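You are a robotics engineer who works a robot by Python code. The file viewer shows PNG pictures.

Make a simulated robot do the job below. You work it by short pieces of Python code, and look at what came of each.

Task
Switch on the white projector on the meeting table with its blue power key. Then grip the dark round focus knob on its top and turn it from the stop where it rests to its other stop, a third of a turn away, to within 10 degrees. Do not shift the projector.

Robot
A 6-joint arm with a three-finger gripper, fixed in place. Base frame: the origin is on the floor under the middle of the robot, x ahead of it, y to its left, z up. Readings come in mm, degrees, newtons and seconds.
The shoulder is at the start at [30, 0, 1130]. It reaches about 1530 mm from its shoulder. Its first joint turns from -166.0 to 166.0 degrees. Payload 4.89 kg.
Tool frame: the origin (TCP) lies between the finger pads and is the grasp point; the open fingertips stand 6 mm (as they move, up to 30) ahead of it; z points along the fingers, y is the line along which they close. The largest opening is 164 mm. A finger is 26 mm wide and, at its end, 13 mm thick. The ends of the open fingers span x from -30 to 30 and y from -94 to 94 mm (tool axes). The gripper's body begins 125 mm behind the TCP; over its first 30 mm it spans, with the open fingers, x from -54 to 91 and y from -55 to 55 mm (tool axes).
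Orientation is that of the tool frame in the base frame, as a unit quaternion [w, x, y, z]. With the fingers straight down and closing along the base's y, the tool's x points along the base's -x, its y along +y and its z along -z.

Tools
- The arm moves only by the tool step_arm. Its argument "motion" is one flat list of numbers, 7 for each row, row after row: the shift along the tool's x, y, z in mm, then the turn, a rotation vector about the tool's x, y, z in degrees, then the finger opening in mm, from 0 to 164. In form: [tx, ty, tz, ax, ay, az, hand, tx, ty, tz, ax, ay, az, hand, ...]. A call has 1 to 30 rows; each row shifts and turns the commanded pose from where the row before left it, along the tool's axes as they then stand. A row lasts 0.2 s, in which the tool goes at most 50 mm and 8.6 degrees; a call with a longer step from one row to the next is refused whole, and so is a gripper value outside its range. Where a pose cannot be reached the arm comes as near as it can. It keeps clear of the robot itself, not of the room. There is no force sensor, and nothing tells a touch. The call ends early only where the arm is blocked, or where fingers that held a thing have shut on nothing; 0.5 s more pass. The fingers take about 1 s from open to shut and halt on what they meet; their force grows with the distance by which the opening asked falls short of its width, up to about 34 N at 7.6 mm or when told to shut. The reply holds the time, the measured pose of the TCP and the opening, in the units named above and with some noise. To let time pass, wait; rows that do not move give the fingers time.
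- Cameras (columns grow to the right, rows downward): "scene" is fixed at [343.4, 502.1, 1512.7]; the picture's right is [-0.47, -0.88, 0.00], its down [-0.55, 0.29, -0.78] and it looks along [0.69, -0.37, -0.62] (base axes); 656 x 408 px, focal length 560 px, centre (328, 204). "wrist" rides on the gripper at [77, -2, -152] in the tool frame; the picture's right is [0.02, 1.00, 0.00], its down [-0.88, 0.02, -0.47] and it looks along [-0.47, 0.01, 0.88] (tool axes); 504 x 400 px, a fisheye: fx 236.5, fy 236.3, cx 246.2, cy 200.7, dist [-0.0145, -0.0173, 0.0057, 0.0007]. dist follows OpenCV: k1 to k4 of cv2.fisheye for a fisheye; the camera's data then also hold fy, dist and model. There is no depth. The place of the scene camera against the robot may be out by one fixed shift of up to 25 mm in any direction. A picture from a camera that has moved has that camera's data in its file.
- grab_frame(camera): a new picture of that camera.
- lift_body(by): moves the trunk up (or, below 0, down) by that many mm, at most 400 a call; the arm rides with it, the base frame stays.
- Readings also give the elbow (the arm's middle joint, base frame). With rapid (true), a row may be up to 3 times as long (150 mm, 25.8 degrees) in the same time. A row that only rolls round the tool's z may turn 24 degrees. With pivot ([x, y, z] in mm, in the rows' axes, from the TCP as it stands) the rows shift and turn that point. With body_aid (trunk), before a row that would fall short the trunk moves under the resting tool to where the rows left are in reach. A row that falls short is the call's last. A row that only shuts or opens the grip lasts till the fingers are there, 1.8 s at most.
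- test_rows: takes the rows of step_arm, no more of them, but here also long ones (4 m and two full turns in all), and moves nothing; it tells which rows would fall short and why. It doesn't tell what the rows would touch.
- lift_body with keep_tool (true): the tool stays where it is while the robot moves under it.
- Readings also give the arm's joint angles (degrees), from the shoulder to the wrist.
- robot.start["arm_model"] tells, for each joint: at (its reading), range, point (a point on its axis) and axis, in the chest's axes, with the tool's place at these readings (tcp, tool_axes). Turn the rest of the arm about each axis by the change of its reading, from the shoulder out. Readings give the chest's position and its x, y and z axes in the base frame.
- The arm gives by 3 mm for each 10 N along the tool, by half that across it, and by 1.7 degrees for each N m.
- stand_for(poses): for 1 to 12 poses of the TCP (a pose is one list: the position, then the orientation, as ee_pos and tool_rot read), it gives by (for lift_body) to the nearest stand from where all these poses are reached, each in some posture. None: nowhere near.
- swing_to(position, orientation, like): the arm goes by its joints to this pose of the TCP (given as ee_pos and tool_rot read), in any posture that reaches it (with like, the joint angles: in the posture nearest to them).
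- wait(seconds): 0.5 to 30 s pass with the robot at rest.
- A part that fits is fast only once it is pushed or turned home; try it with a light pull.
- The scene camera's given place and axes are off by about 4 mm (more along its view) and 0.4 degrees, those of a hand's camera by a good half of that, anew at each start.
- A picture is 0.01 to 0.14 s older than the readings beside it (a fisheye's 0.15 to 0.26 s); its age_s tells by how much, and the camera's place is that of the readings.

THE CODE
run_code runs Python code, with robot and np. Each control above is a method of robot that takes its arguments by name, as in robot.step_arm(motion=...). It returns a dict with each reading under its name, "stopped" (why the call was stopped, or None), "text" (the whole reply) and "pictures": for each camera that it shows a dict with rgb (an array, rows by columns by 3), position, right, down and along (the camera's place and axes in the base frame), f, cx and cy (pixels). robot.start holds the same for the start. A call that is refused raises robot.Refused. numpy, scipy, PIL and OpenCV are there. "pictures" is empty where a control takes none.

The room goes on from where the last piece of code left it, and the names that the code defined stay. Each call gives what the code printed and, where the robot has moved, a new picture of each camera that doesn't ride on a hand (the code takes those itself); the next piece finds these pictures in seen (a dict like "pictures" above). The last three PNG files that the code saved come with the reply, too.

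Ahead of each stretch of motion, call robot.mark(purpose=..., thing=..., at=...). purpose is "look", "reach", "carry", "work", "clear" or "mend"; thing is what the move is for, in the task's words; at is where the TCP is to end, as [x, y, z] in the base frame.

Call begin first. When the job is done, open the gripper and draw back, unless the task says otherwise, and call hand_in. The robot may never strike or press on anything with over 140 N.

Request:
begin()

```text
The code runs in /workdir/runs/start0.
t: 0.0
ee_pos: [629.6, 36.3, 1025.1]
tool_rot: [0.0, 0.001, 1.0, 0.0]
opening: 163.7
joint angles: [-3.5, 11.4, 0.0, 135.5, 0.0, 90.0, 3.4]
elbow: [147.0, 6.2, 1710.4]
trunk travel left (down, up): [-177.0, 213.0]
chest position: [1.2, 0.8, 1129.2]
chest axes: [[1.0, 0.0004, 0.0], [-0.0004, 1.0, 0.0], [0.0, 0.0, 1.0]]
at 0 s; pictures: scene
```

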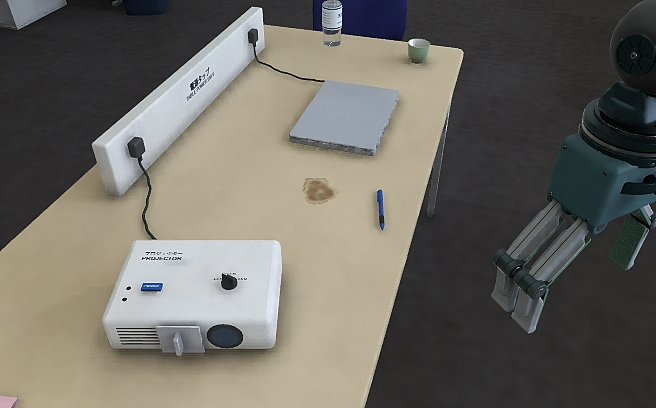

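```python
from PIL import Image
import cv2
s=robot.start
print({k:v for k,v in s.items() if k not in('pictures','text')})
p=s['pictures']['scene']
print({k:v for k,v in p.items() if k!='rgb'})
im=Image.fromarray(p['rgb']).crop((90,220,300,370)).resize((1260,900),Image.LANCZOS); im.save('a.png')
w=robot.grab_frame(camera='wrist')
print(w['text'])
pw=w['pictures']['wrist']
print({k:v for k,v in pw.items() if k!='rgb'})
Image.fromarray(pw['rgb']).resize((1008,800),Image.LANCZOS).save('w.png')
```

```text
{'stopped': None, 't': 0.0, 'ee_pos': [629.6, 36.3, 1025.1], 'tool_rot': [0.0, 0.001, 1.0, 0.0], 'opening': 163.7, 'joint angles': [-3.5, 11.4, 0.0, 135.5, 0.0, 90.0, 3.4], 'elbow': [147.0, 6.2, 1710.4], 'trunk travel left (down, up)': [-177.0, 213.0], 'chest position': [1.2, 0.8, 1129.2], 'chest axes': [[1.0, 0.0004, 0.0], [-0.0004, 1.0, 0.0], [0.0, 0.0, 1.0]], 'arm_model': {'at': [-3.46, 11.41, 0.0, 135.5, 0.0, 90.0, 3.44], 'range': [[-164.0, 164.0], [-52.0, 84.0], [0.0, 0.0], [28.0, 167.0], [-164.0, 164.0], [-115.0, 115.0], [-172.0, 172.0]], 'point': [[30.0, 0.0, -178.0], [30.0, 0.0, 0.0], [65.1, 2.1, 174.3], [147.0, 7.1, 581.1], [529.9, 30.3, 190.8], [629.7, 36.3, 190.8], [629.7, 36.3, 125.8]], 'axis': [[0.0, 0.0, -1.0], [0.0, 0.0, 0.0], [0.0, 0.0, 0.0], [0.0, 0.0, 0.0], [0.9982, 0.0604, 0.0], [-0.0604, 0.9982, 0.0], [0.0, 0.0, -1.0]], 'slides': [False, False, False, False, False, False, False], 'tcp': [629.7, 36.3, -106.2], 'tool_axes': [[-1.0, -0.0004, 0.0], [-0.0004, 1.0, 0.0], [0.0, 0.0, -1.0]]}}
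{'position': array([ 343.4,  502.1, 1512.7]), 'right': array([-0.4718, -0.8817,  0.    ]), 'down': array([-0.5482,  0.2934, -0.7832]), 'along': array([ 0.6906, -0.3696, -0.6217]), 'f': 560.5, 'cx': 328.0, 'cy': 204.0, 'age_s': 0.013}
taken
{'position': array([ 552.9,   35.5, 1176.1]), 'right': array([-2.260e-02,  9.998e-01, -4.000e-04]), 'down': array([0.8811, 0.0202, 0.4725]), 'along': array([ 0.4724,  0.0102, -0.8813]), 'f': 236.5, 'cx': 246.2, 'cy': 200.7, 'fy': 236.3, 'dist': array([-0.0145, -0.0173,  0.0057,  0.0007]), 'model': 'fisheye', 'age_s': 0.174}
at 0 s; pictures: a.png, w.png
```

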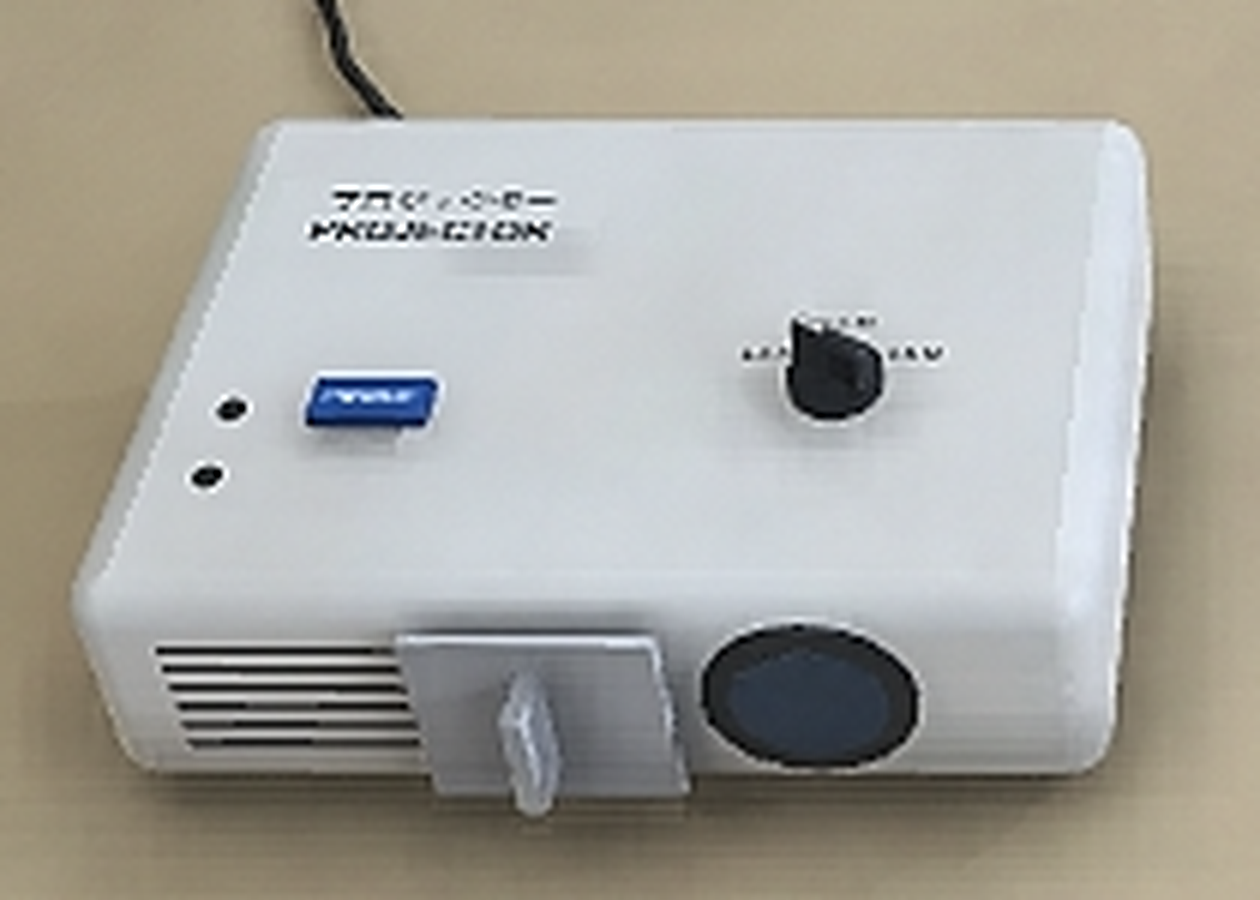

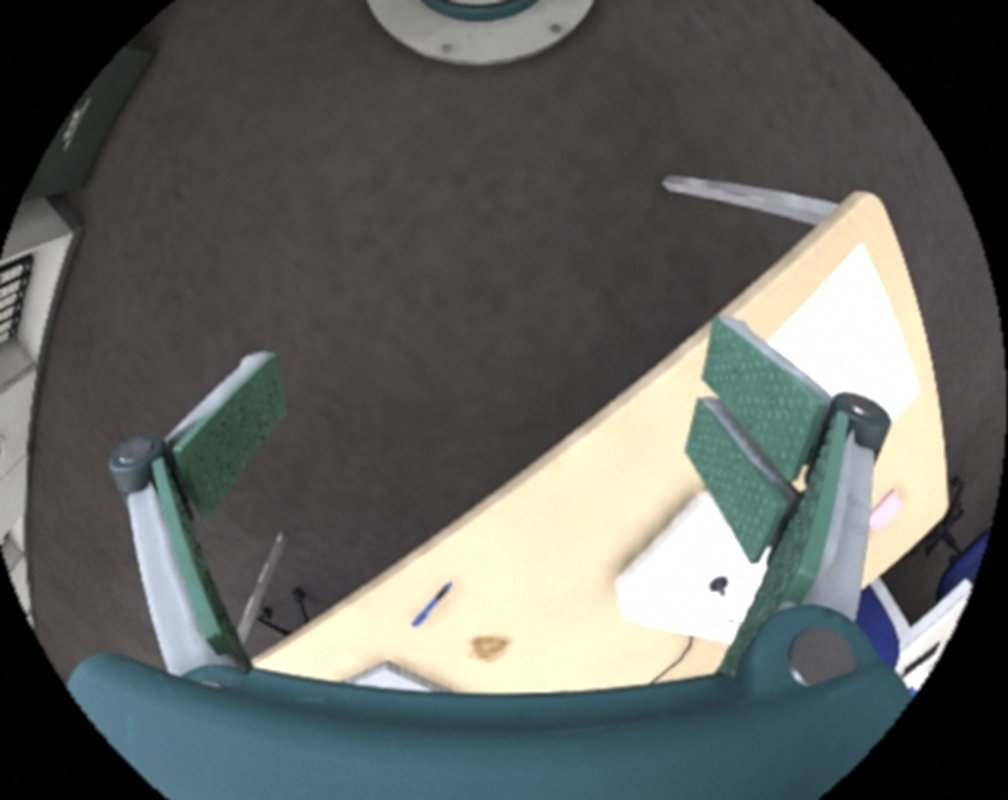

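```python
from scipy.spatial.transform import Rotation as R
def ray(p,u,v):
    if p.get('model')=='fisheye':
        K=np.array([[p['f'],0,p['cx']],[0,p['fy'],p['cy']],[0,0,1]])
        x=(u-p['cx'])/p['f'];y=(v-p['cy'])/p['fy']
        td=np.hypot(x,y);k=p['dist'];t=td
        for _ in range(30):
            t=td/(1+k[0]*t**2+k[1]*t**4+k[2]*t**6+k[3]*t**8)
        d=np.array([x/td*np.sin(t),y/td*np.sin(t),np.cos(t)])
    else:
        d=np.array([(u-p['cx'])/p['f'],(v-p['cy'])/p['f'],1])
    d=d[0]*p['right']+d[1]*p['down']+d[2]*p['along']
    return np.array(p['position'],float),d/np.linalg.norm(d)
def proj(p,X):
    d=np.array(X,float)-p['position']
    x,y,z=d@p['right'],d@p['down'],d@p['along']
    if p.get('model')=='fisheye':
        r=np.hypot(x,y);t=np.arctan2(r,z);k=p['dist']
        td=t*(1+k[0]*t**2+k[1]*t**4+k[2]*t**6+k[3]*t**8)
        return np.array([p['cx']+p['f']*td*x/r,p['cy']+p['fy']*td*y/r]).T
    return np.array([p['cx']+p['f']*x/z,p['cy']+p['f']*y/z]).T
def tri(rs):
    A=np.zeros((3,3));b=np.zeros(3)
    for o,d in rs:
        M=np.eye(3)-np.outer(d,d);A+=M;b+=M@o
    X=np.linalg.solve(A,b)
    return X,[round(float(np.linalg.norm(np.cross(X-o,d))),1) for o,d in rs]
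def atz(p,u,v,z):
    o,d=ray(p,u,v);return o+d*(z-o[2])/d[2]
def crop(p,box,sc,name):
    im=Image.fromarray(p['rgb']).crop(box);im=im.resize((im.width*sc,im.height*sc),Image.BICUBIC);im.save(name)
np.set_printoptions(precision=1,suppress=True)
ps=p;pw0=pw
for n,a,b in [('knob',(229,282),(359.5,292.5)),('stain',(318,190),(245,324)),('pen1',(380,190),(207.5,312.5)),('pen2',(383,230),(225,292)),('corner',(279,242),(309,291))]:
    print(n,tri([ray(ps,*a),ray(pw0,*b)]))
fr=[robot.grab_frame(camera='scene')['pictures']['scene']['rgb'].astype(float) for i in range(8)]
pa=dict(ps);pa['rgb']=np.mean(fr,0).astype(np.uint8)
crop(pa,(205,262,255,302),20,'a.png')
crop(pa,(115,270,175,310),16,'b.png')
crop(pw0,(295,235,395,335),9,'w.png')
```

```text
knob (array([1002.9,  338.5,  823.8]), [1.3, 1.3])
stain (array([1242.9,   46.4,  750.8]), [1.6, 1.6])
pen1 (array([1166.2,  -69.3,  760.7]), [1.5, 1.5])
pen2 (array([1060.6,  -10.3,  754.3]), [3.0, 3.0])
corner (array([1065.6,  216.1,  781. ]), [21.9, 21.9])
at 0 s; pictures: a.png, b.png, w.png
```

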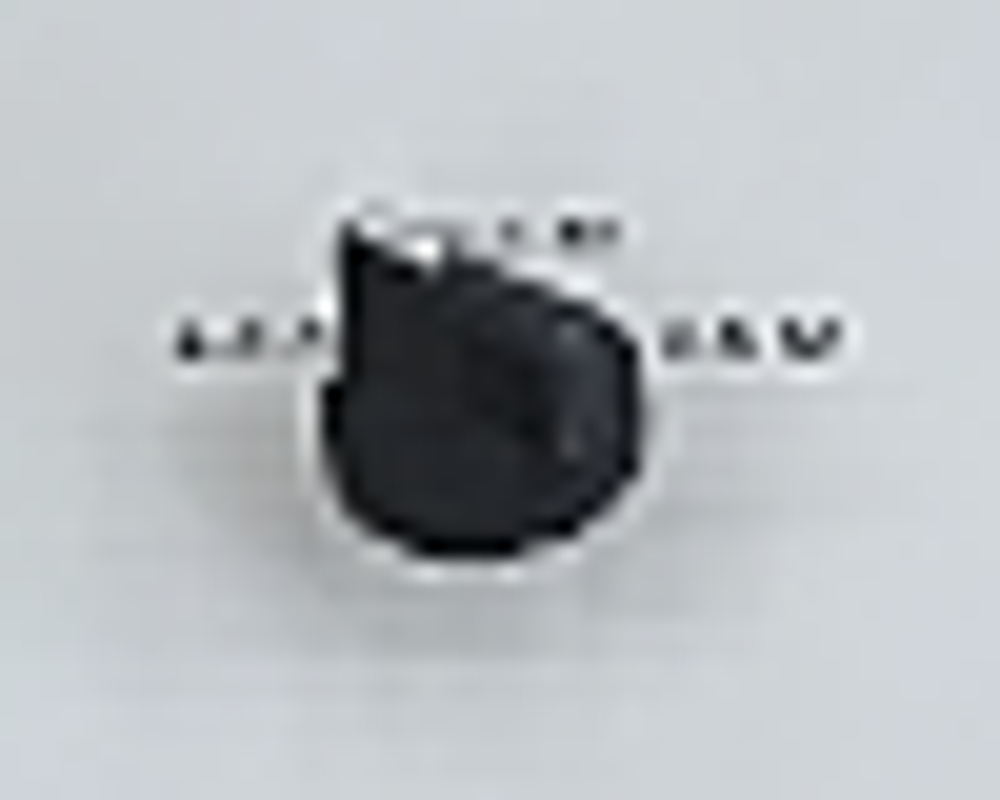

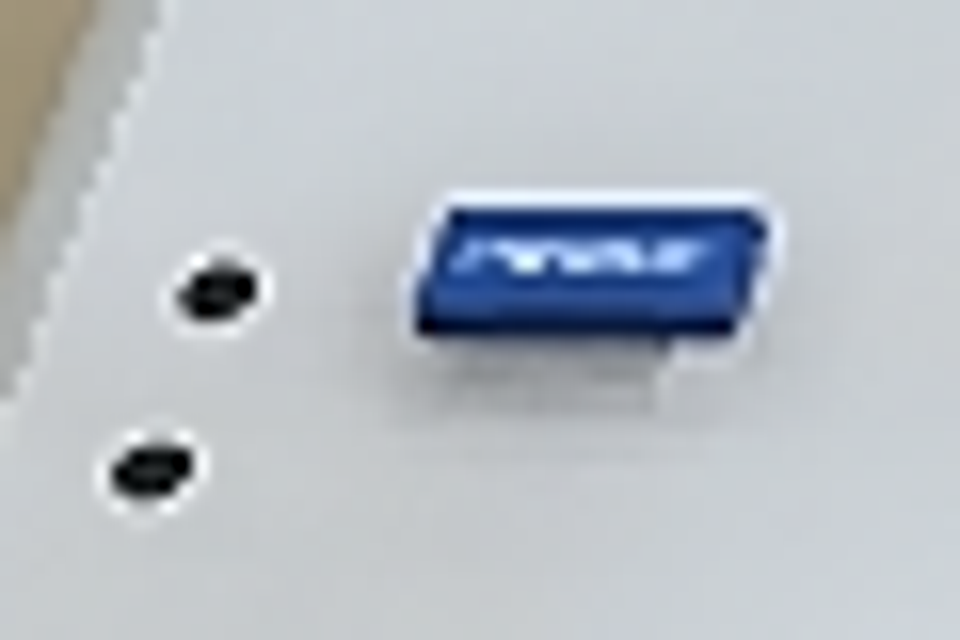

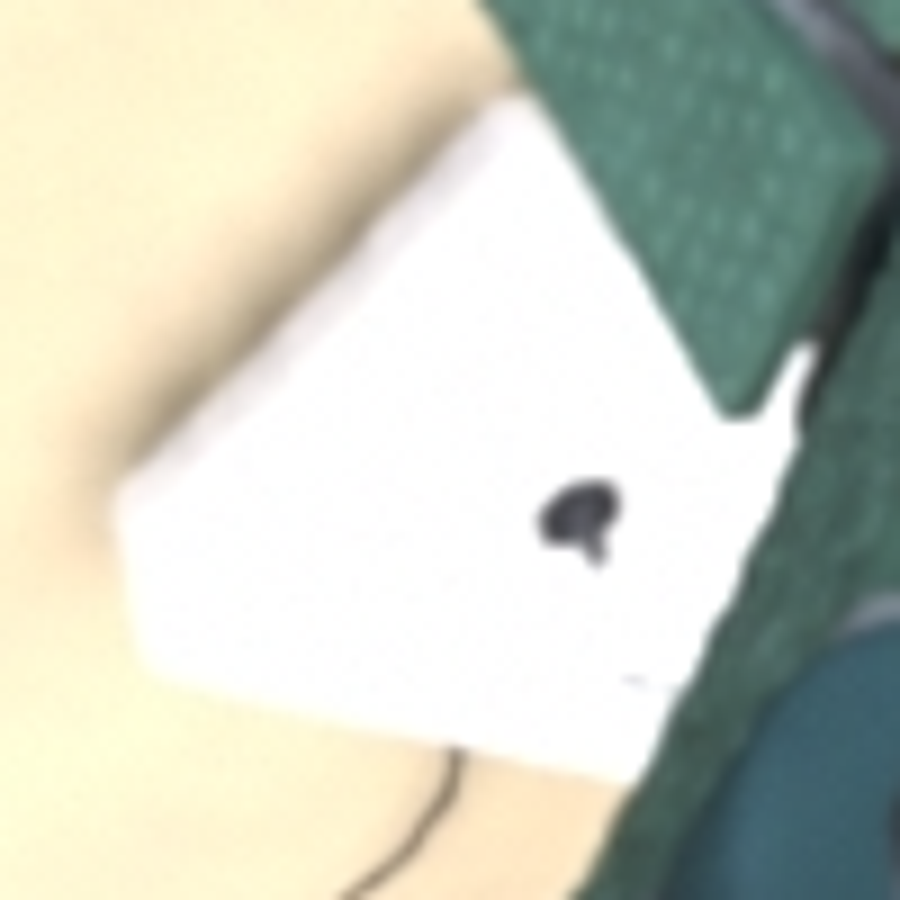

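```python
for z in (815,825,835):
    print(z,'key',atz(ps,151.5,286,z),'knob',atz(ps,228.7,283,z), 'corners',atz(ps,136,240,z),atz(ps,278,240,z),atz(ps,106,317,z),atz(ps,270,317,z))
print('bottom',atz(ps,115,349,752),atz(ps,272,349,752))
def Rq(q): return R.from_quat([q[1],q[2],q[3],q[0]])
def qR(r):
    q=r.as_quat();return [q[3],q[0],q[1],q[2]]
Rdown=R.from_matrix(np.diag([-1.,1,-1]))
def Ryaw(a): return R.from_euler('z',a,degrees=True)*Rdown
def yaw_of(q):
    return (Rq(q)*Rdown.inv()).as_euler('zyx',degrees=True)
cmd={'p':np.array(s['ee_pos'],float),'r':Rq(s['tool_rot']),'g':164.}
def rows_for(poses,c=None):
    c=c or cmd
    p,r=c['p'],c['r'];out=[]
    for P,Rr,g in poses:
        out+=list(r.inv().apply(np.array(P)-p))+list((r.inv()*Rr).as_rotvec(degrees=True))+[float(g)]
        p,r=np.array(P,float),Rr
    return [float(x) for x in out]
def line(P,Rr,g,n,c=None,ease=True):
    c=c or cmd
    rv=(c['r'].inv()*Rr).as_rotvec();out=[]
    for i in range(1,n+1):
        t=i/n;u=(0.5*t+0.5*(3*t*t-2*t**3)) if ease else t
        out.append((c['p']+(np.array(P)-c['p'])*u,c['r']*R.from_rotvec(rv*u),c['g']+(g-c['g'])*t))
    return out
def go(poses):
    r=robot.step_arm(motion=rows_for(poses))
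    cmd.update(p=np.array(poses[-1][0],float),r=poses[-1][1],g=poses[-1][2])
    print(r['text']);print('stopped',r['stopped'],'cmd',cmd['p'],'ypr',yaw_of(r['tool_rot']))
    return r
print(robot.test_rows(motion=rows_for(line([1050,455,850],Ryaw(32),0,20)))['text'])
print(robot.stand_for(poses=[[1050,455,850]+qR(Ryaw(32)),[1003,338,850]+qR(Ryaw(32)),[1003,338,850]+qR(Ryaw(-88))])['text'])
```

```text
815 key [1062.6  455.6  815. ] knob [1007.6  338.1  815. ] corners [1191.6  451.5  815. ] [1067.5  219.6  815. ] [1029.8  536.8  815. ] [906.2 305.9 815. ]
825 key [1052.3  456.3  825. ] knob [998.1 340.5 825. ] corners [1179.5  452.2  825. ] [1057.2  223.6  825. ] [1019.9  536.3  825. ] [898.2 308.7 825. ]
835 key [1042.  457.  835.] knob [988.5 342.8 835. ] corners [1167.3  453.   835. ] [1046.8  227.7  835. ] [1010.1  535.8  835. ] [890.1 311.5 835. ]
bottom [1015.3  540.3  752. ] [893.3 312.4 752. ]
every row is in reach
by: 0.0
at 0 s; pictures: scene
```

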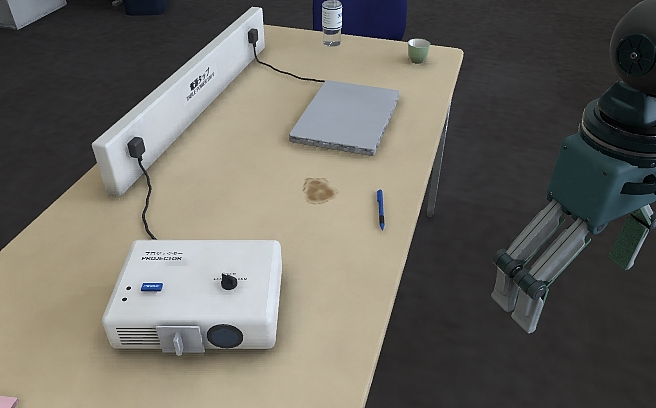

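```python
robot.mark(purpose='reach',thing='blue power key',at=[1050,456,880])
r=go(line([965,371,945],Ryaw(32),100,14))
def grab(cam,n=4):
    L=[robot.grab_frame(camera=cam)['pictures'][cam] for i in range(n+1)][1:]
    q=dict(L[-1]);q['rgb']=np.mean([l['rgb'].astype(float) for l in L],0).round().astype(np.uint8)
    for k in('position','right','down','along'): q[k]=np.mean([l[k] for l in L],0)
    return q
pw1=grab('wrist');ps1=grab('scene');r1=r
crop(pw1,(0,0,504,400),2,'w.png')
print(pw1['position'])
```

```text
t: 3.3
ee_pos: [963.3, 372.7, 940.9]
tool_rot: [-0.002, -0.275, 0.961, -0.002]
opening: 99.4
joint angles: [-21.8, 48.0, 0.0, 121.6, -0.1, 90.3, -10.1]
elbow: [442.5, 164.7, 1524.6]
joints allow a turn about the tool's z of: [180.0, -160.0]
trunk travel left (down, up): [-177.0, 213.0]
chest position: [1.1, 0.8, 1129.3]
chest axes: [[1.0, 0.0, 0.0001], [0.0, 1.0, 0.0], [-0.0001, 0.0, 1.0]]
stopped None cmd [965. 371. 945.] ypr [31.9  0.2 -0.3]
[ 900.   331.3 1094. ]
at 3 s; pictures: scene, w.png
```

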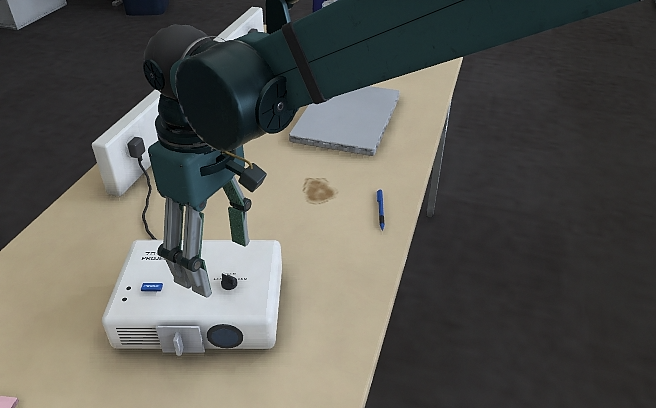

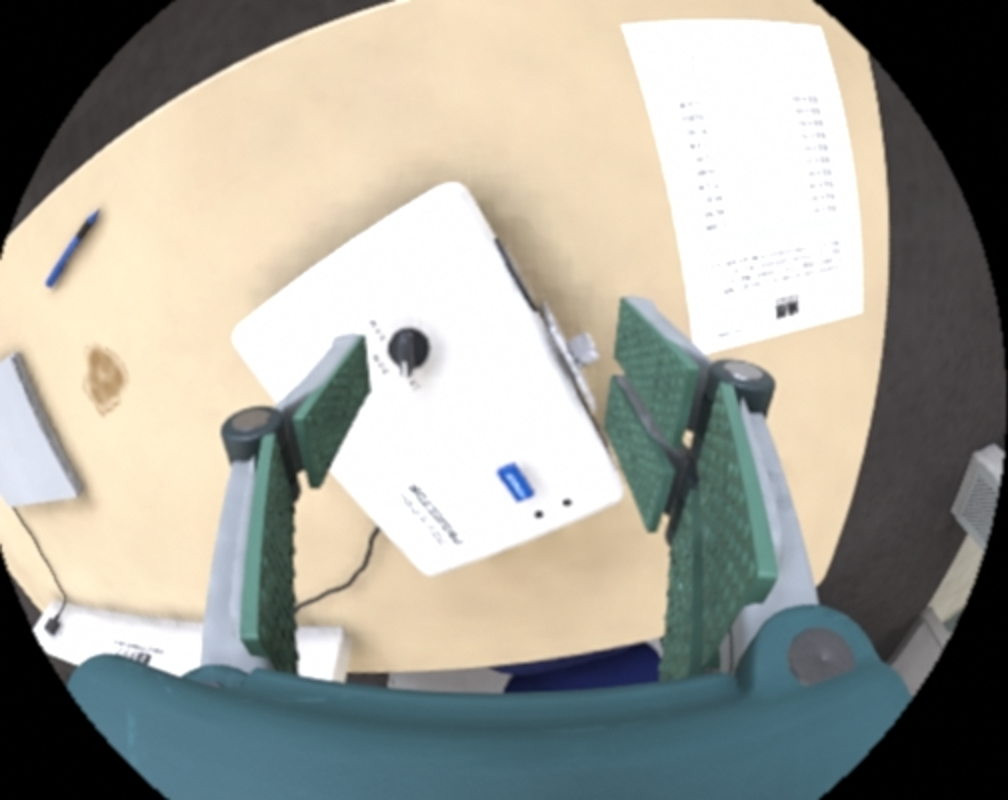

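```python
crop(pw1,(178,152,228,202),20,'a.png')
crop(pw1,(240,222,295,267),18,'b.png')
def cent(p,u,v,rad,mode='dark'):
    im=p['rgb'].astype(float);u0,v0=int(round(u)),int(round(v))
    sub=im[v0-rad:v0+rad+1,u0-rad:u0+rad+1]
    if mode=='dark':
        g=sub.mean(2);w=np.median(g)-g
    elif mode=='blue':
        w=sub[...,2]-sub[...,0];w=w-np.median(w)
    w=np.clip(w-0.25*w.max(),0,0.5*w.max())
    yy,xx=np.mgrid[v0-rad:v0+rad+1,u0-rad:u0+rad+1]
    return (float((w*xx).sum()/w.sum()),float((w*yy).sum()/w.sum()))
obs={}
obs['led1']=[(pa,cent(pa,128,288,6)),(pw1,cent(pw1,269,257,5))]
obs['led2']=[(pa,cent(pa,124,299,6)),(pw1,cent(pw1,283,251,5))]
obs['key']=[(pa,cent(pa,151,286,15,'blue')),(pw1,cent(pw1,258,241,13,'blue'))]
obs['stain']=[(pa,cent(pa,318,190,25)),(pw0,cent(pw0,245,324,14)),(pw1,cent(pw1,52,189,20))]
for k,v in obs.items():
    print(k,[np.round(o[1],1) for o in v],tri([ray(c,*uv) for c,uv in v]))
```

```text
led1 [array([128.2, 287.9]), array([269. , 256.7])] (array([1083.6,  493. ,  814. ]), [4.3, 4.3])
led2 [array([124., 299.]), array([283. , 250.8])] (array([1063. ,  504.9,  812.7]), [4.4, 4.4])
key [array([151.7, 286.2]), array([257.3, 240.7])] (array([1065.4,  457.6,  817.1]), [4.3, 4.3])
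stain [array([317.9, 190.8]), array([244. , 322.8]), array([ 51.7, 188.3])] (array([1275.9,   40.6,  725.3]), [9.7, 3.5, 7.4])
at 3 s; pictures: a.png, b.png
```

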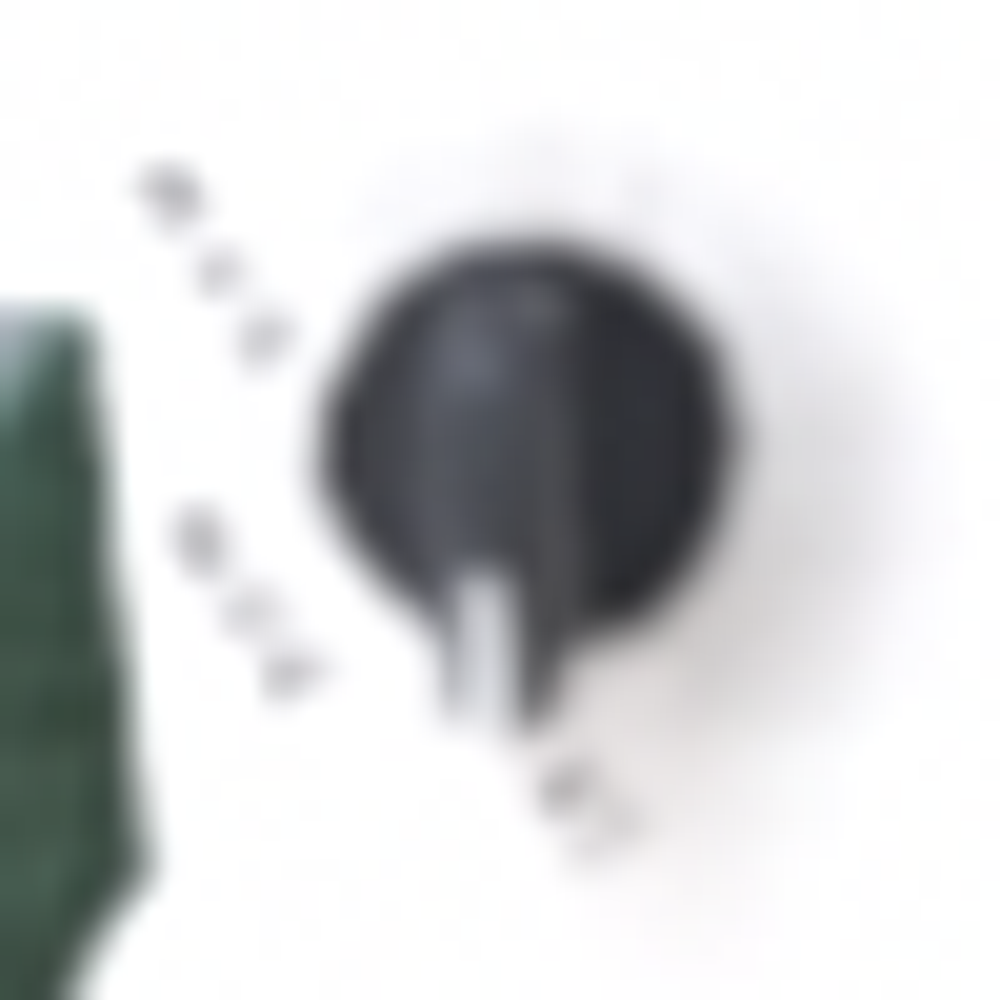

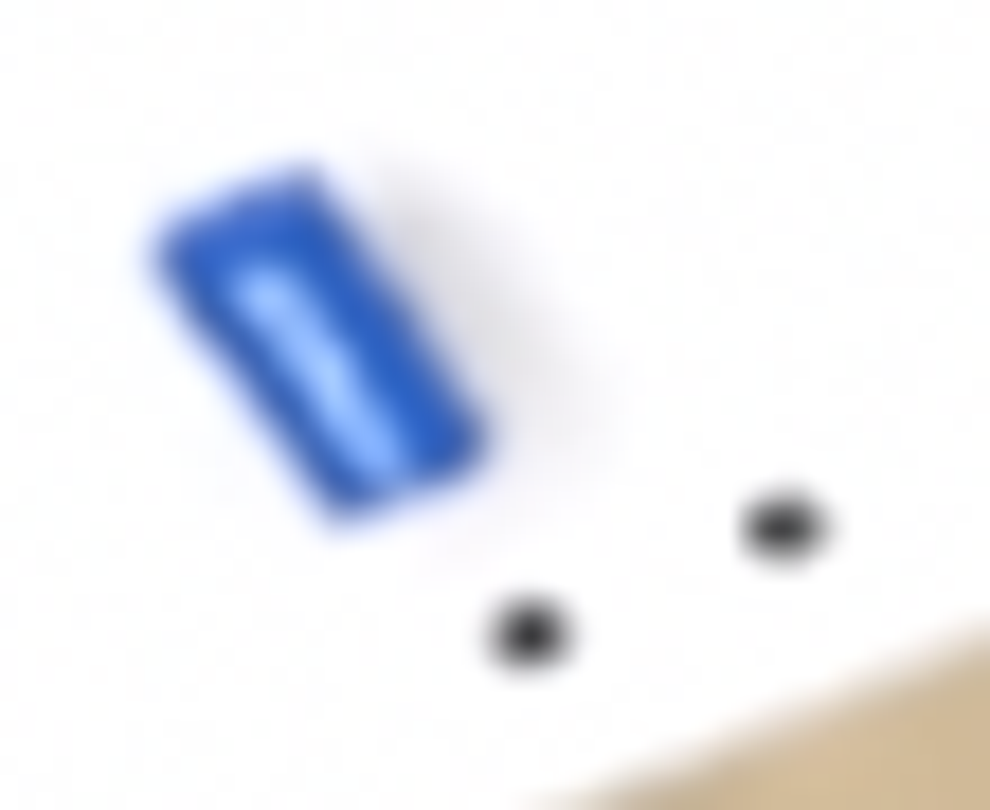

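```python
from PIL import ImageDraw
def gcrop(p,box,sc,name=None,step=10,pts=()):
    im=Image.fromarray(p['rgb']).crop(box);im=im.resize((im.width*sc,im.height*sc),Image.BICUBIC)
    d=ImageDraw.Draw(im)
    for u in range((box[0]//step+1)*step,box[2],step):
        x=(u-box[0]+.5)*sc;d.line([x,0,x,8],fill=(255,0,0));d.text((x+2,8),str(u),fill=(255,0,0))
        for v in range((box[1]//step+1)*step,box[3],step):
            y=(v-box[1]+.5)*sc;d.ellipse([x-1,y-1,x+1,y+1],fill=(255,0,0))
    for v in range((box[1]//step+1)*step,box[3],step):
        y=(v-box[1]+.5)*sc;d.text((2,y-5),str(v),fill=(255,0,0))
    for u,v in pts:
        x=(u-box[0]+.5)*sc;y=(v-box[1]+.5)*sc;d.ellipse([x-2,y-2,x+2,y+2],fill=(0,255,0))
    if name: im.save(name)
    return im
def side(ims,name):
    W=sum(i.width for i in ims);H=max(i.height for i in ims);o=Image.new('RGB',(W,H));x=0
    for i in ims:o.paste(i,(x,0));x+=i.width
    o.save(name)
def T(r,x): return np.array(r['ee_pos'])+Rq(r['tool_rot']).apply(x)
tp=[[x,y,z] for x in(-30,-4,4,30) for y in (49.7,62.7) for z in (24,)]+[[x,y,24] for x in(-13,13) for y in(-49.7,-62.7)]
gcrop(ps1,(145,190,265,310),8,'a.png',pts=proj(ps1,T(r1,tp)))
tp=[[x,y,z] for x in(-30,-4,4,30) for y in (82,94) for z in (6,)]+[[x,y,6] for x in(-13,13) for y in(-82,-94)]
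gcrop(pa,(480,210,656,345),7,'b.png',pts=proj(pa,T(s,tp)))
side([gcrop(pa,(360,180,400,240),10),gcrop(pw0,(195,275,235,335),10),gcrop(pw1,(15,95,55,155),10)],'w.png')
```

```text
at 3 s; pictures: a.png, b.png, w.png
```

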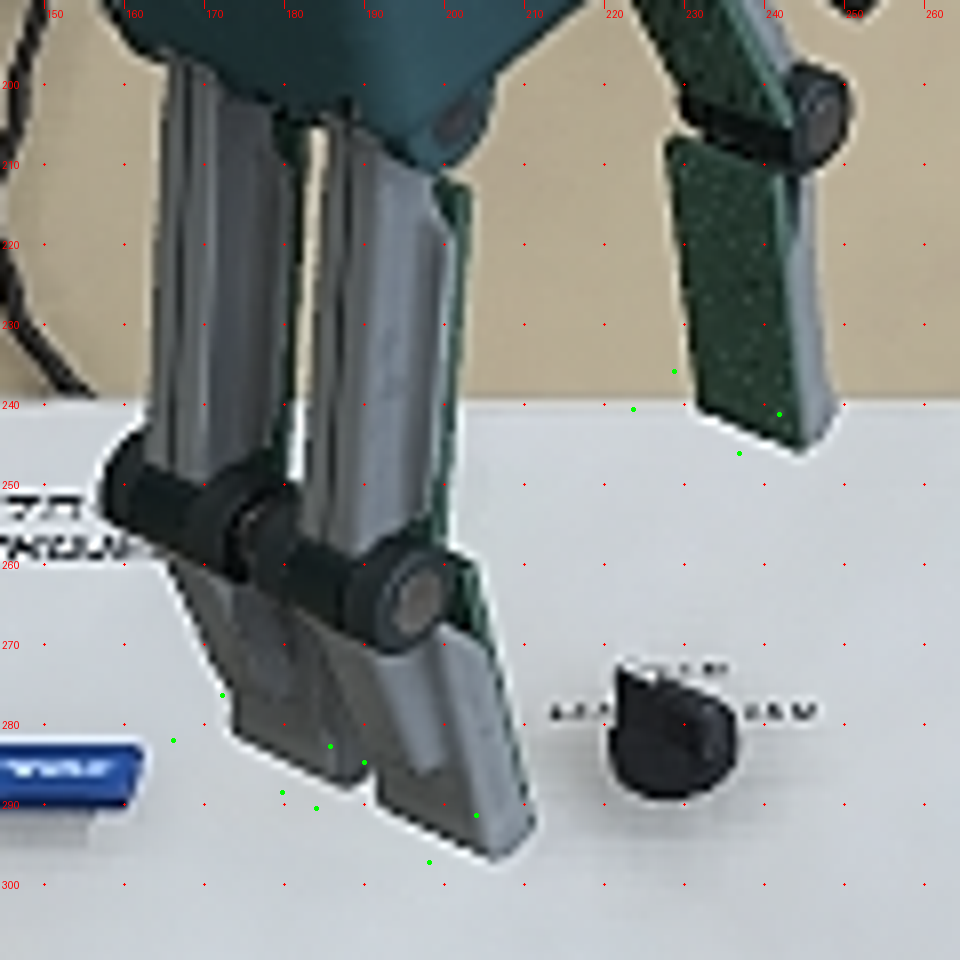

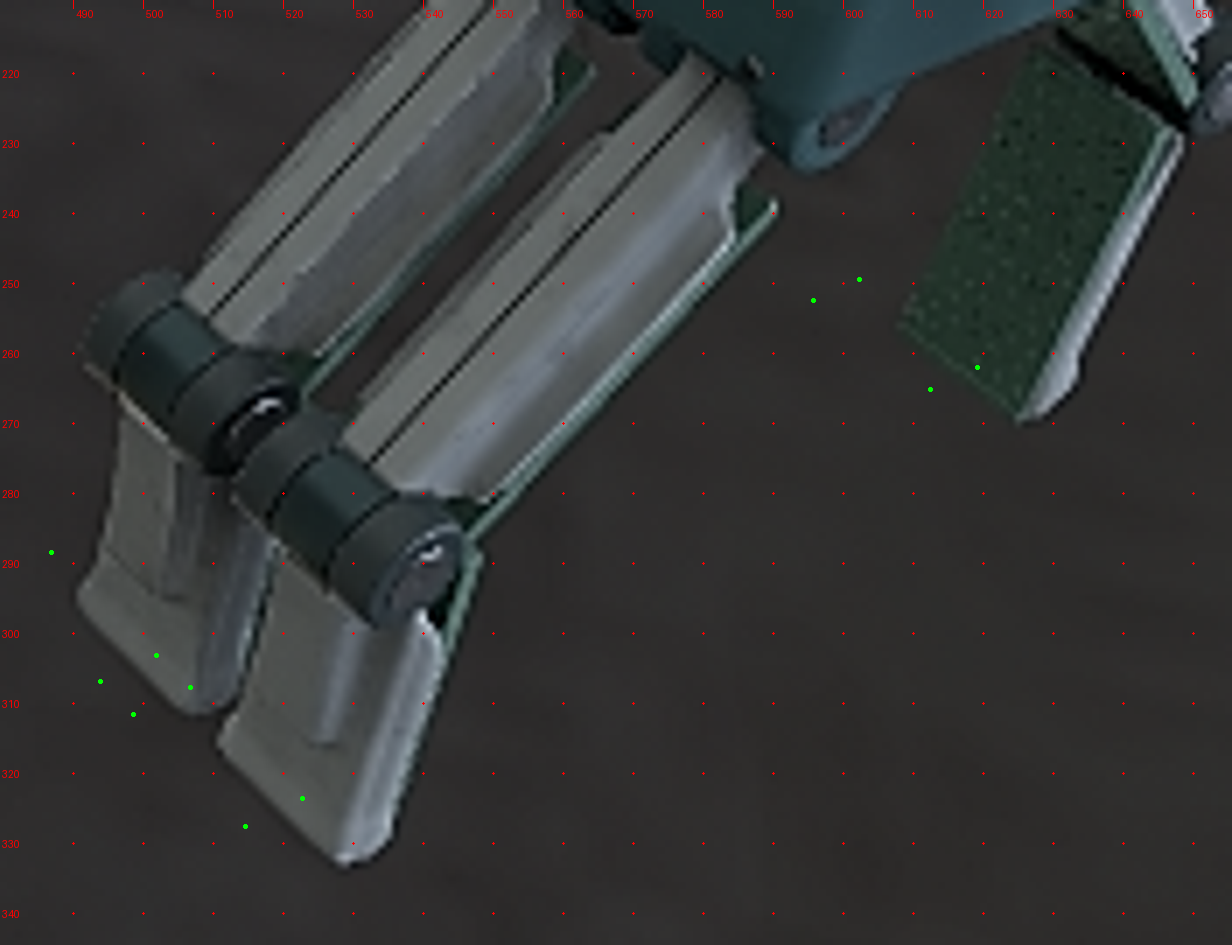

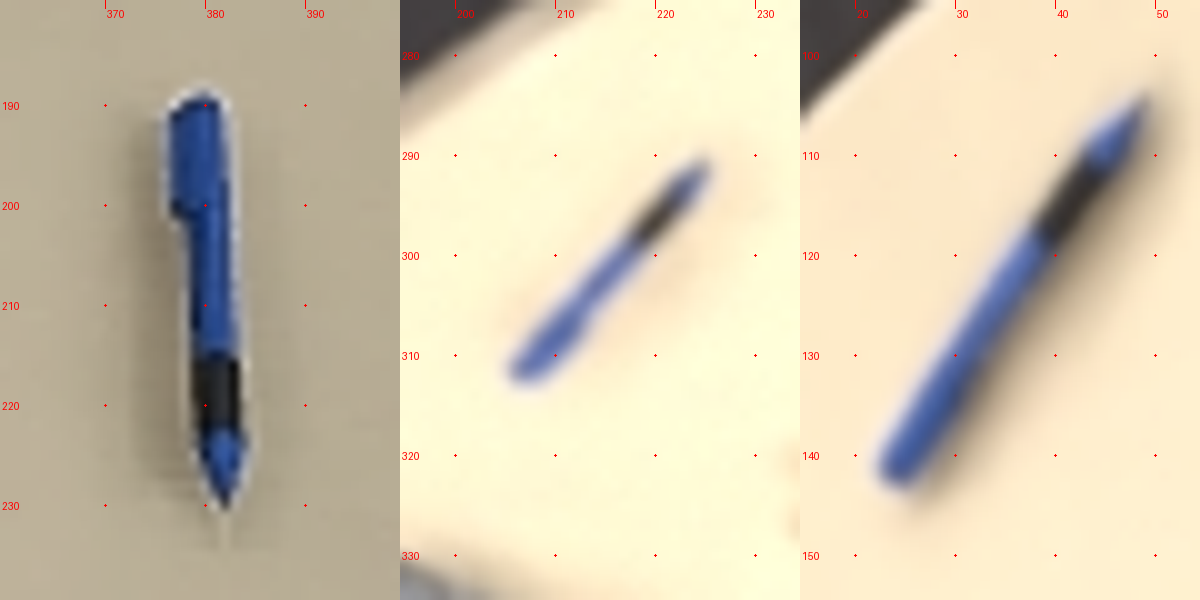

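```python
from scipy.optimize import least_squares
obs['pengrip']=[(pa,(381,219.3)),(pw0,(220,296.7)),(pw1,(41.2,114.2))]
obs['penend']=[(pa,(379.7,190)),(pw0,(206.7,311.7)),(pw1,(24,141.5))]
obs['disc']=[(pa,(228.6,282.8)),(pw0,(359,291.7)),(pw1,(203.9,173.8))]
def mean_state(n=6):
    L=[robot.grab_frame(camera='wrist') for i in range(n)]
    return L
pw0['st']=s;pw1['st']=r1
# finger obs: (cam,state,x,y,zkey,uv)
fo=[(pa,s,-13,-82,'o',(607.8,256)),(pa,s,13,-82,'o',(625,270)),(pa,s,-30,94,'o',(490.5,295)),(pa,s,30,94,'o',(528,333.5)),
(ps1,r1,-13,-49.7,'a',(231.5,240.3)),(ps1,r1,13,-49.7,'a',(244.5,246)),(ps1,r1,-30,62,'a',(173.5,281.3)),(ps1,r1,30,62,'a',(206,297.3)),(ps1,r1,30,49.7,'a',(211.5,292)),
(pw1,r1,13,-49.7,'a',(182.3,167.3)),(pw1,r1,-13,-49.7,'a',(185,195)),(pw1,r1,30,49.7,'a',(310.5,148.5)),(pw1,r1,4,49.7,'a',(307,179)),
(pw0,s,13,-82,'o',(137,175.5)),(pw0,s,-13,-82,'o',(143,205)),(pw0,s,30,82,'o',(357,158)),(pw0,s,4,82,'o',(351,187))]
def fix(p,x):
    q=dict(p);A=np.array([p['right'],p['down'],p['along']]).T
    o=6 if p.get('model')=='fisheye' else 0
    q['position']=p['position']+A@x[o:o+3]
    B=A@R.from_rotvec(x[o+3:o+6],degrees=True).as_matrix()
    q['right'],q['down'],q['along']=B.T
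    return q
def BA(verbose=True):
    keys=list(obs);zk=sorted(set(f[4] for f in fo))
    x0=np.concatenate([np.zeros(12),[20]*len(zk)]+[tri([ray(c,*uv) for c,uv in obs[k]])[0] for k in keys])
    n0=12+len(zk)
    def res(x):
        o=[x[0:3]/14,x[3:6]/.3,x[6:9]/2,x[9:12]/.2,[(x[12+zk.index('o')]-6)/.5]]
        for i,k in enumerate(keys):
            for c,uv in obs[k]: o.append((proj(fix(c,x),x[n0+3*i:n0+3*i+3])-uv)/(1.0 if k in('stain','penend') else .5))
        for c,st,a,b,z,uv in fo: o.append((proj(fix(c,x),T(st,[a,b,x[12+zk.index(z)]]))-uv)/1.0)
        return np.concatenate(o)
    S=least_squares(res,x0);x=S.x;sd=np.sqrt(np.diag(np.linalg.inv(S.jac.T@S.jac)))
    P={k:x[n0+3*i:n0+3*i+3] for i,k in enumerate(keys)}
    print('cal',x[:12].round(2),dict(zip(zk,x[12:n0].round(1))),'cost',S.cost,len(S.fun))
    for i,k in enumerate(keys): print(k,P[k],sd[n0+3*i:n0+3*i+3])
    if verbose: print(S.fun)
    return x[:12],P
cal,P=BA()
```

```text
cal [-10.8  -6.5   6.   -0.3  -0.1  -0.2   1.1   0.2   2.   -0.1  -0.2   0.3] {'a': np.float64(20.2), 'o': np.float64(5.9)} cost 12.991027559433828 83
led1 [1094.2  500.8  805.7] [1.8 1.1 2.4]
led2 [1072.1  512.5  805.8] [1.6 1.1 2.3]
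key [1075.   464.6  809.6] [1.7 1.  2.4]
stain [1286.6   40.6  718.4] [6.  3.4 5.3]
pengrip [1126.2  -32.4  723.2] [2.  1.8 2.3]
penend [1216.5  -84.1  722.7] [4.8 3.8 4.7]
disc [1023.8  346.3  807.7] [1.3 0.7 2.1]
[-0.8 -0.5  0.4 -0.9 -0.5 -0.6  0.6  0.1  1.  -0.3 -0.9  1.3 -0.2 -0.1
 -0.1  0.  -0.1 -0.1 -0.1 -0.  -0.2  0.2  0.2  0.   0.3 -0.1  0.3 -0.1
  0.3 -0.1  0.   0.2  0.   0.3 -0.2 -0.1  0.2 -0.4  0.6 -0.4  0.3 -0.5
 -0.1 -0.3 -0.2 -0.6  0.4  0.3 -0.3  0.3  0.2  0.2 -0.8  0.4  1.1 -0.7
 -0.9 -0.5  0.  -0.1 -0.   0.3  0.5  0.2  0.1  0.3 -0.3  0.6 -0.6  0.8
  1.1  0.9 -0.6  0.7 -0.  -0.1 -0.8 -0.5 -0.5 -1.  -0.5 -1.3  2.1]
at 3 s; pictures: none, as the robot has not moved
```

```python
def rebase(r): cmd.update(p=np.array(r['ee_pos'],float),r=Rq(r['tool_rot']))
print([robot.grab_frame(camera='wrist')['pictures']['wrist']['position'] for i in range(4)], T(r1,[77,-2,-152]))
rebase(r1)
robot.mark(purpose='reach',thing='blue power key',at=[1075,465,865])
r=go(line([1075,465,865],Ryaw(32),0,7))
pw2=grab('wrist');ps2=grab('scene');r2=r
crop(pw2,(0,0,504,400),2,'w.png')
print(pw2['position'],T(r2,[77,-2,-152]))
tp=[[x,y,z] for x in(-30,-4,4,30) for y in (0,12.3) for z in (25,)]+[[x,y,25] for x in(-13,13) for y in(-12.3,)]
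gcrop(fix(ps2,cal),(100,210,200,310),9,'a.png',pts=proj(fix(ps2,cal),T(r2,tp)))
gcrop(fix(pw2,cal),(140,100,320,260),6,'b.png',pts=proj(fix(pw2,cal),np.vstack([T(r2,tp),[P[k] for k in('key','led1','led2','disc')]])))
```

```text
[array([ 900. ,  331.3, 1094. ]), array([ 900. ,  331.3, 1094. ]), array([ 900. ,  331.3, 1094. ]), array([ 900. ,  331.3, 1094. ])] [ 899.4  331.  1093.3]
t: 5.2
ee_pos: [1076.2, 465.0, 868.3]
tool_rot: [0.001, -0.278, 0.961, 0.001]
opening: 0.0
joint angles: [-24.0, 65.4, 0.0, 112.7, 0.0, 89.9, -8.2]
elbow: [524.0, 219.9, 1377.6]
joints allow a turn about the tool's z of: [180.0, -160.0]
trunk travel left (down, up): [-177.0, 213.0]
chest position: [1.1, 0.8, 1129.3]
chest axes: [[1.0, 0.0, 0.0001], [0.0, 1.0, 0.0], [-0.0001, 0.0, 1.0]]
stopped None cmd [1075.  465.  865.] ypr [32.3 -0.1  0.1]
[1010.4  423.3 1019.2] [1012.   421.8 1020.1]
at 5 s; pictures: scene, w.png, a.png, b.png
```

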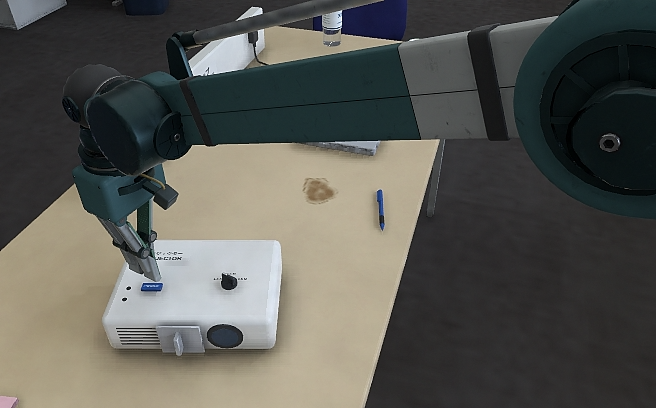

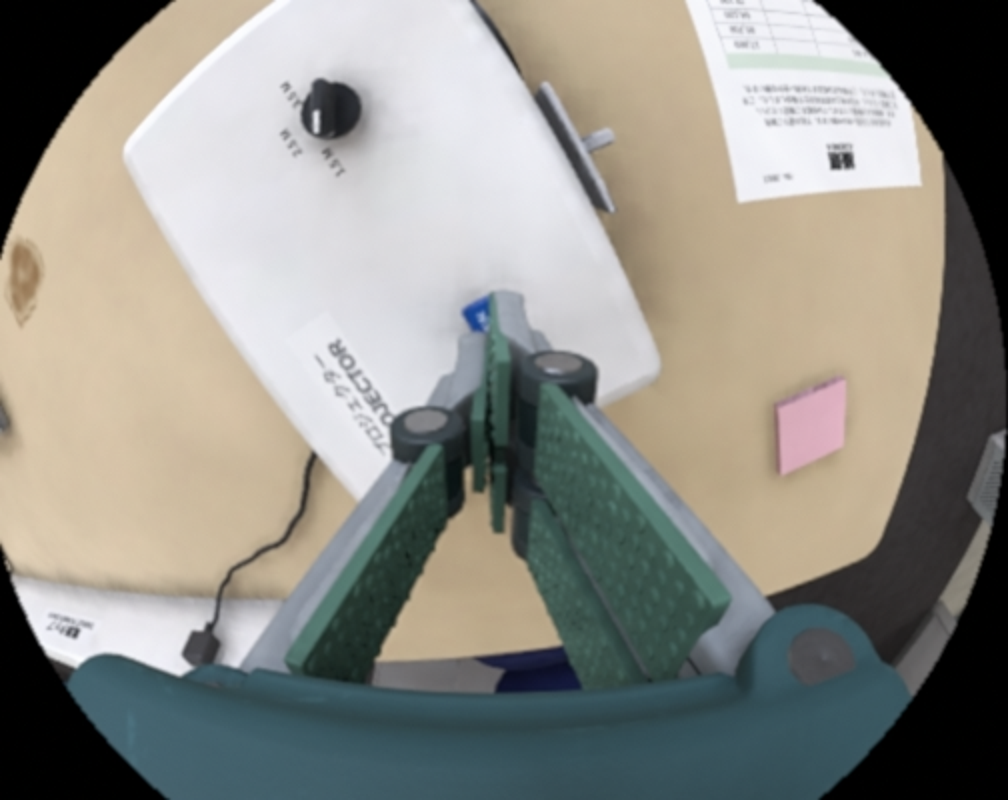

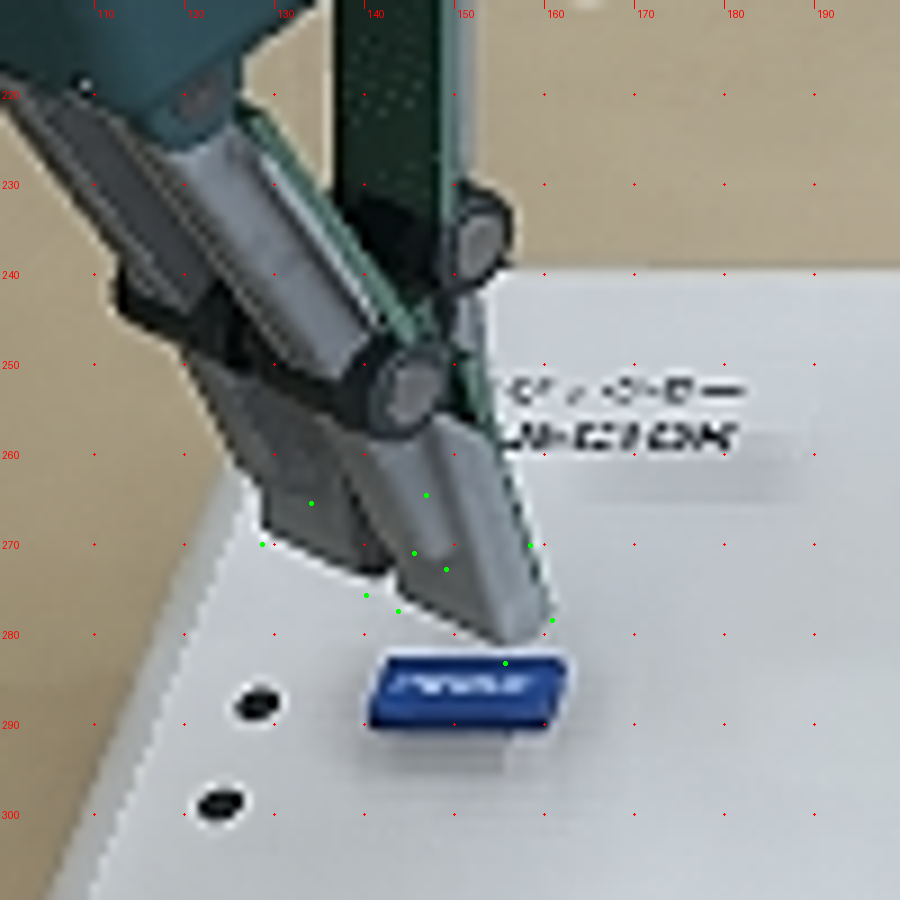

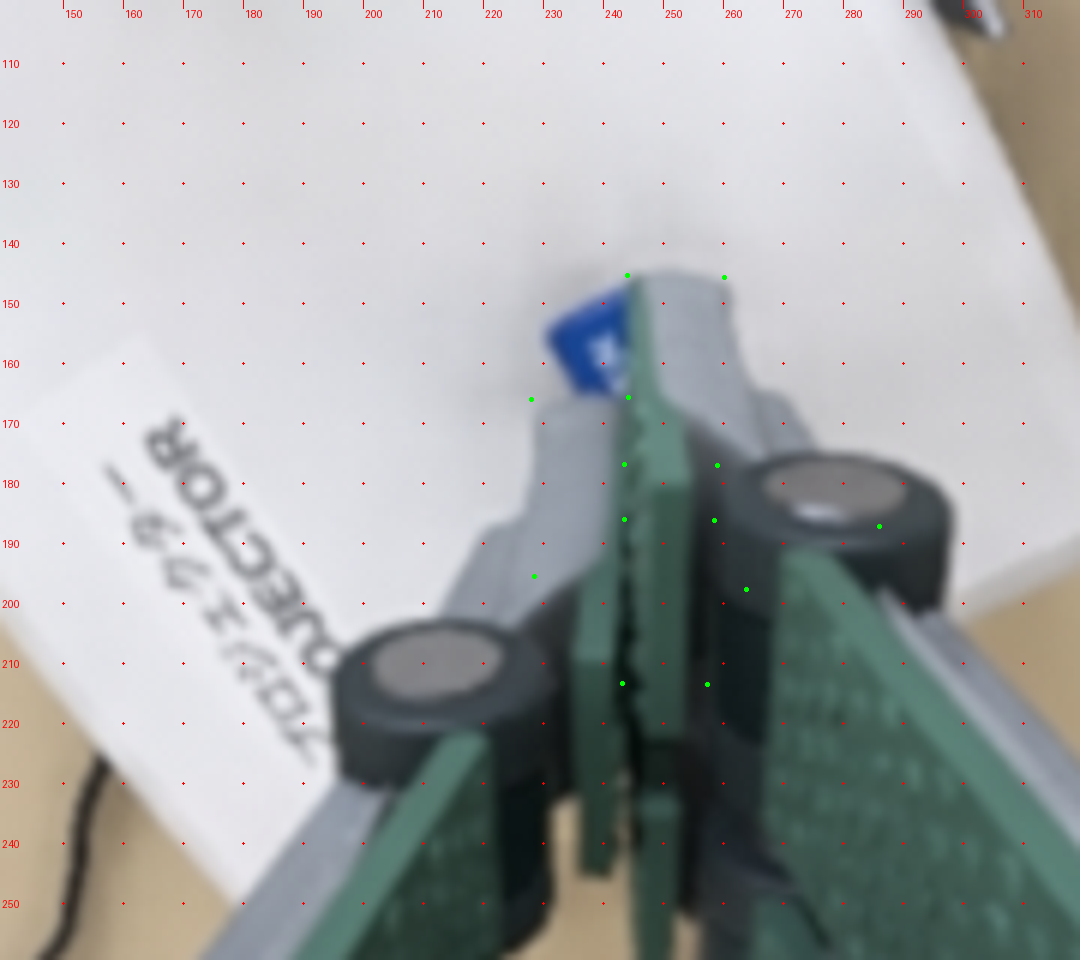

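```python
pts=np.array([P['disc']])
side([gcrop(fix(pw1,cal),(178,150,228,205),14,pts=proj(fix(pw1,cal),pts),step=5),gcrop(fix(pw2,cal),(135,35,185,92),14,pts=proj(fix(pw2,cal),pts),step=5)],'a.png')
# plane sweep on printed text: rectify both views
def rect(p,c,z,half=40,sc=8):
    g=(np.arange(2*half*sc)+.5)/sc-half
    xx,yy=np.meshgrid(g,g)
    X=np.stack([c[0]+xx,c[1]-yy,np.full_like(xx,z)],-1).reshape(-1,3)
    uv=proj(p,X).reshape(len(g),len(g),2).astype(np.float32)
    return cv2.remap(p['rgb'],uv[...,0],uv[...,1],cv2.INTER_CUBIC)
side([Image.fromarray(rect(fix(q,cal),P['disc'],805,40,6)) for q in(pa,pw1,pw2)],'b.png')
side([Image.fromarray(rect(fix(q,cal),[1115,445],805,80,3)) for q in(pa,pw1,pw2)],'w.png')
```

```text
at 5 s; pictures: a.png, b.png, w.png
```

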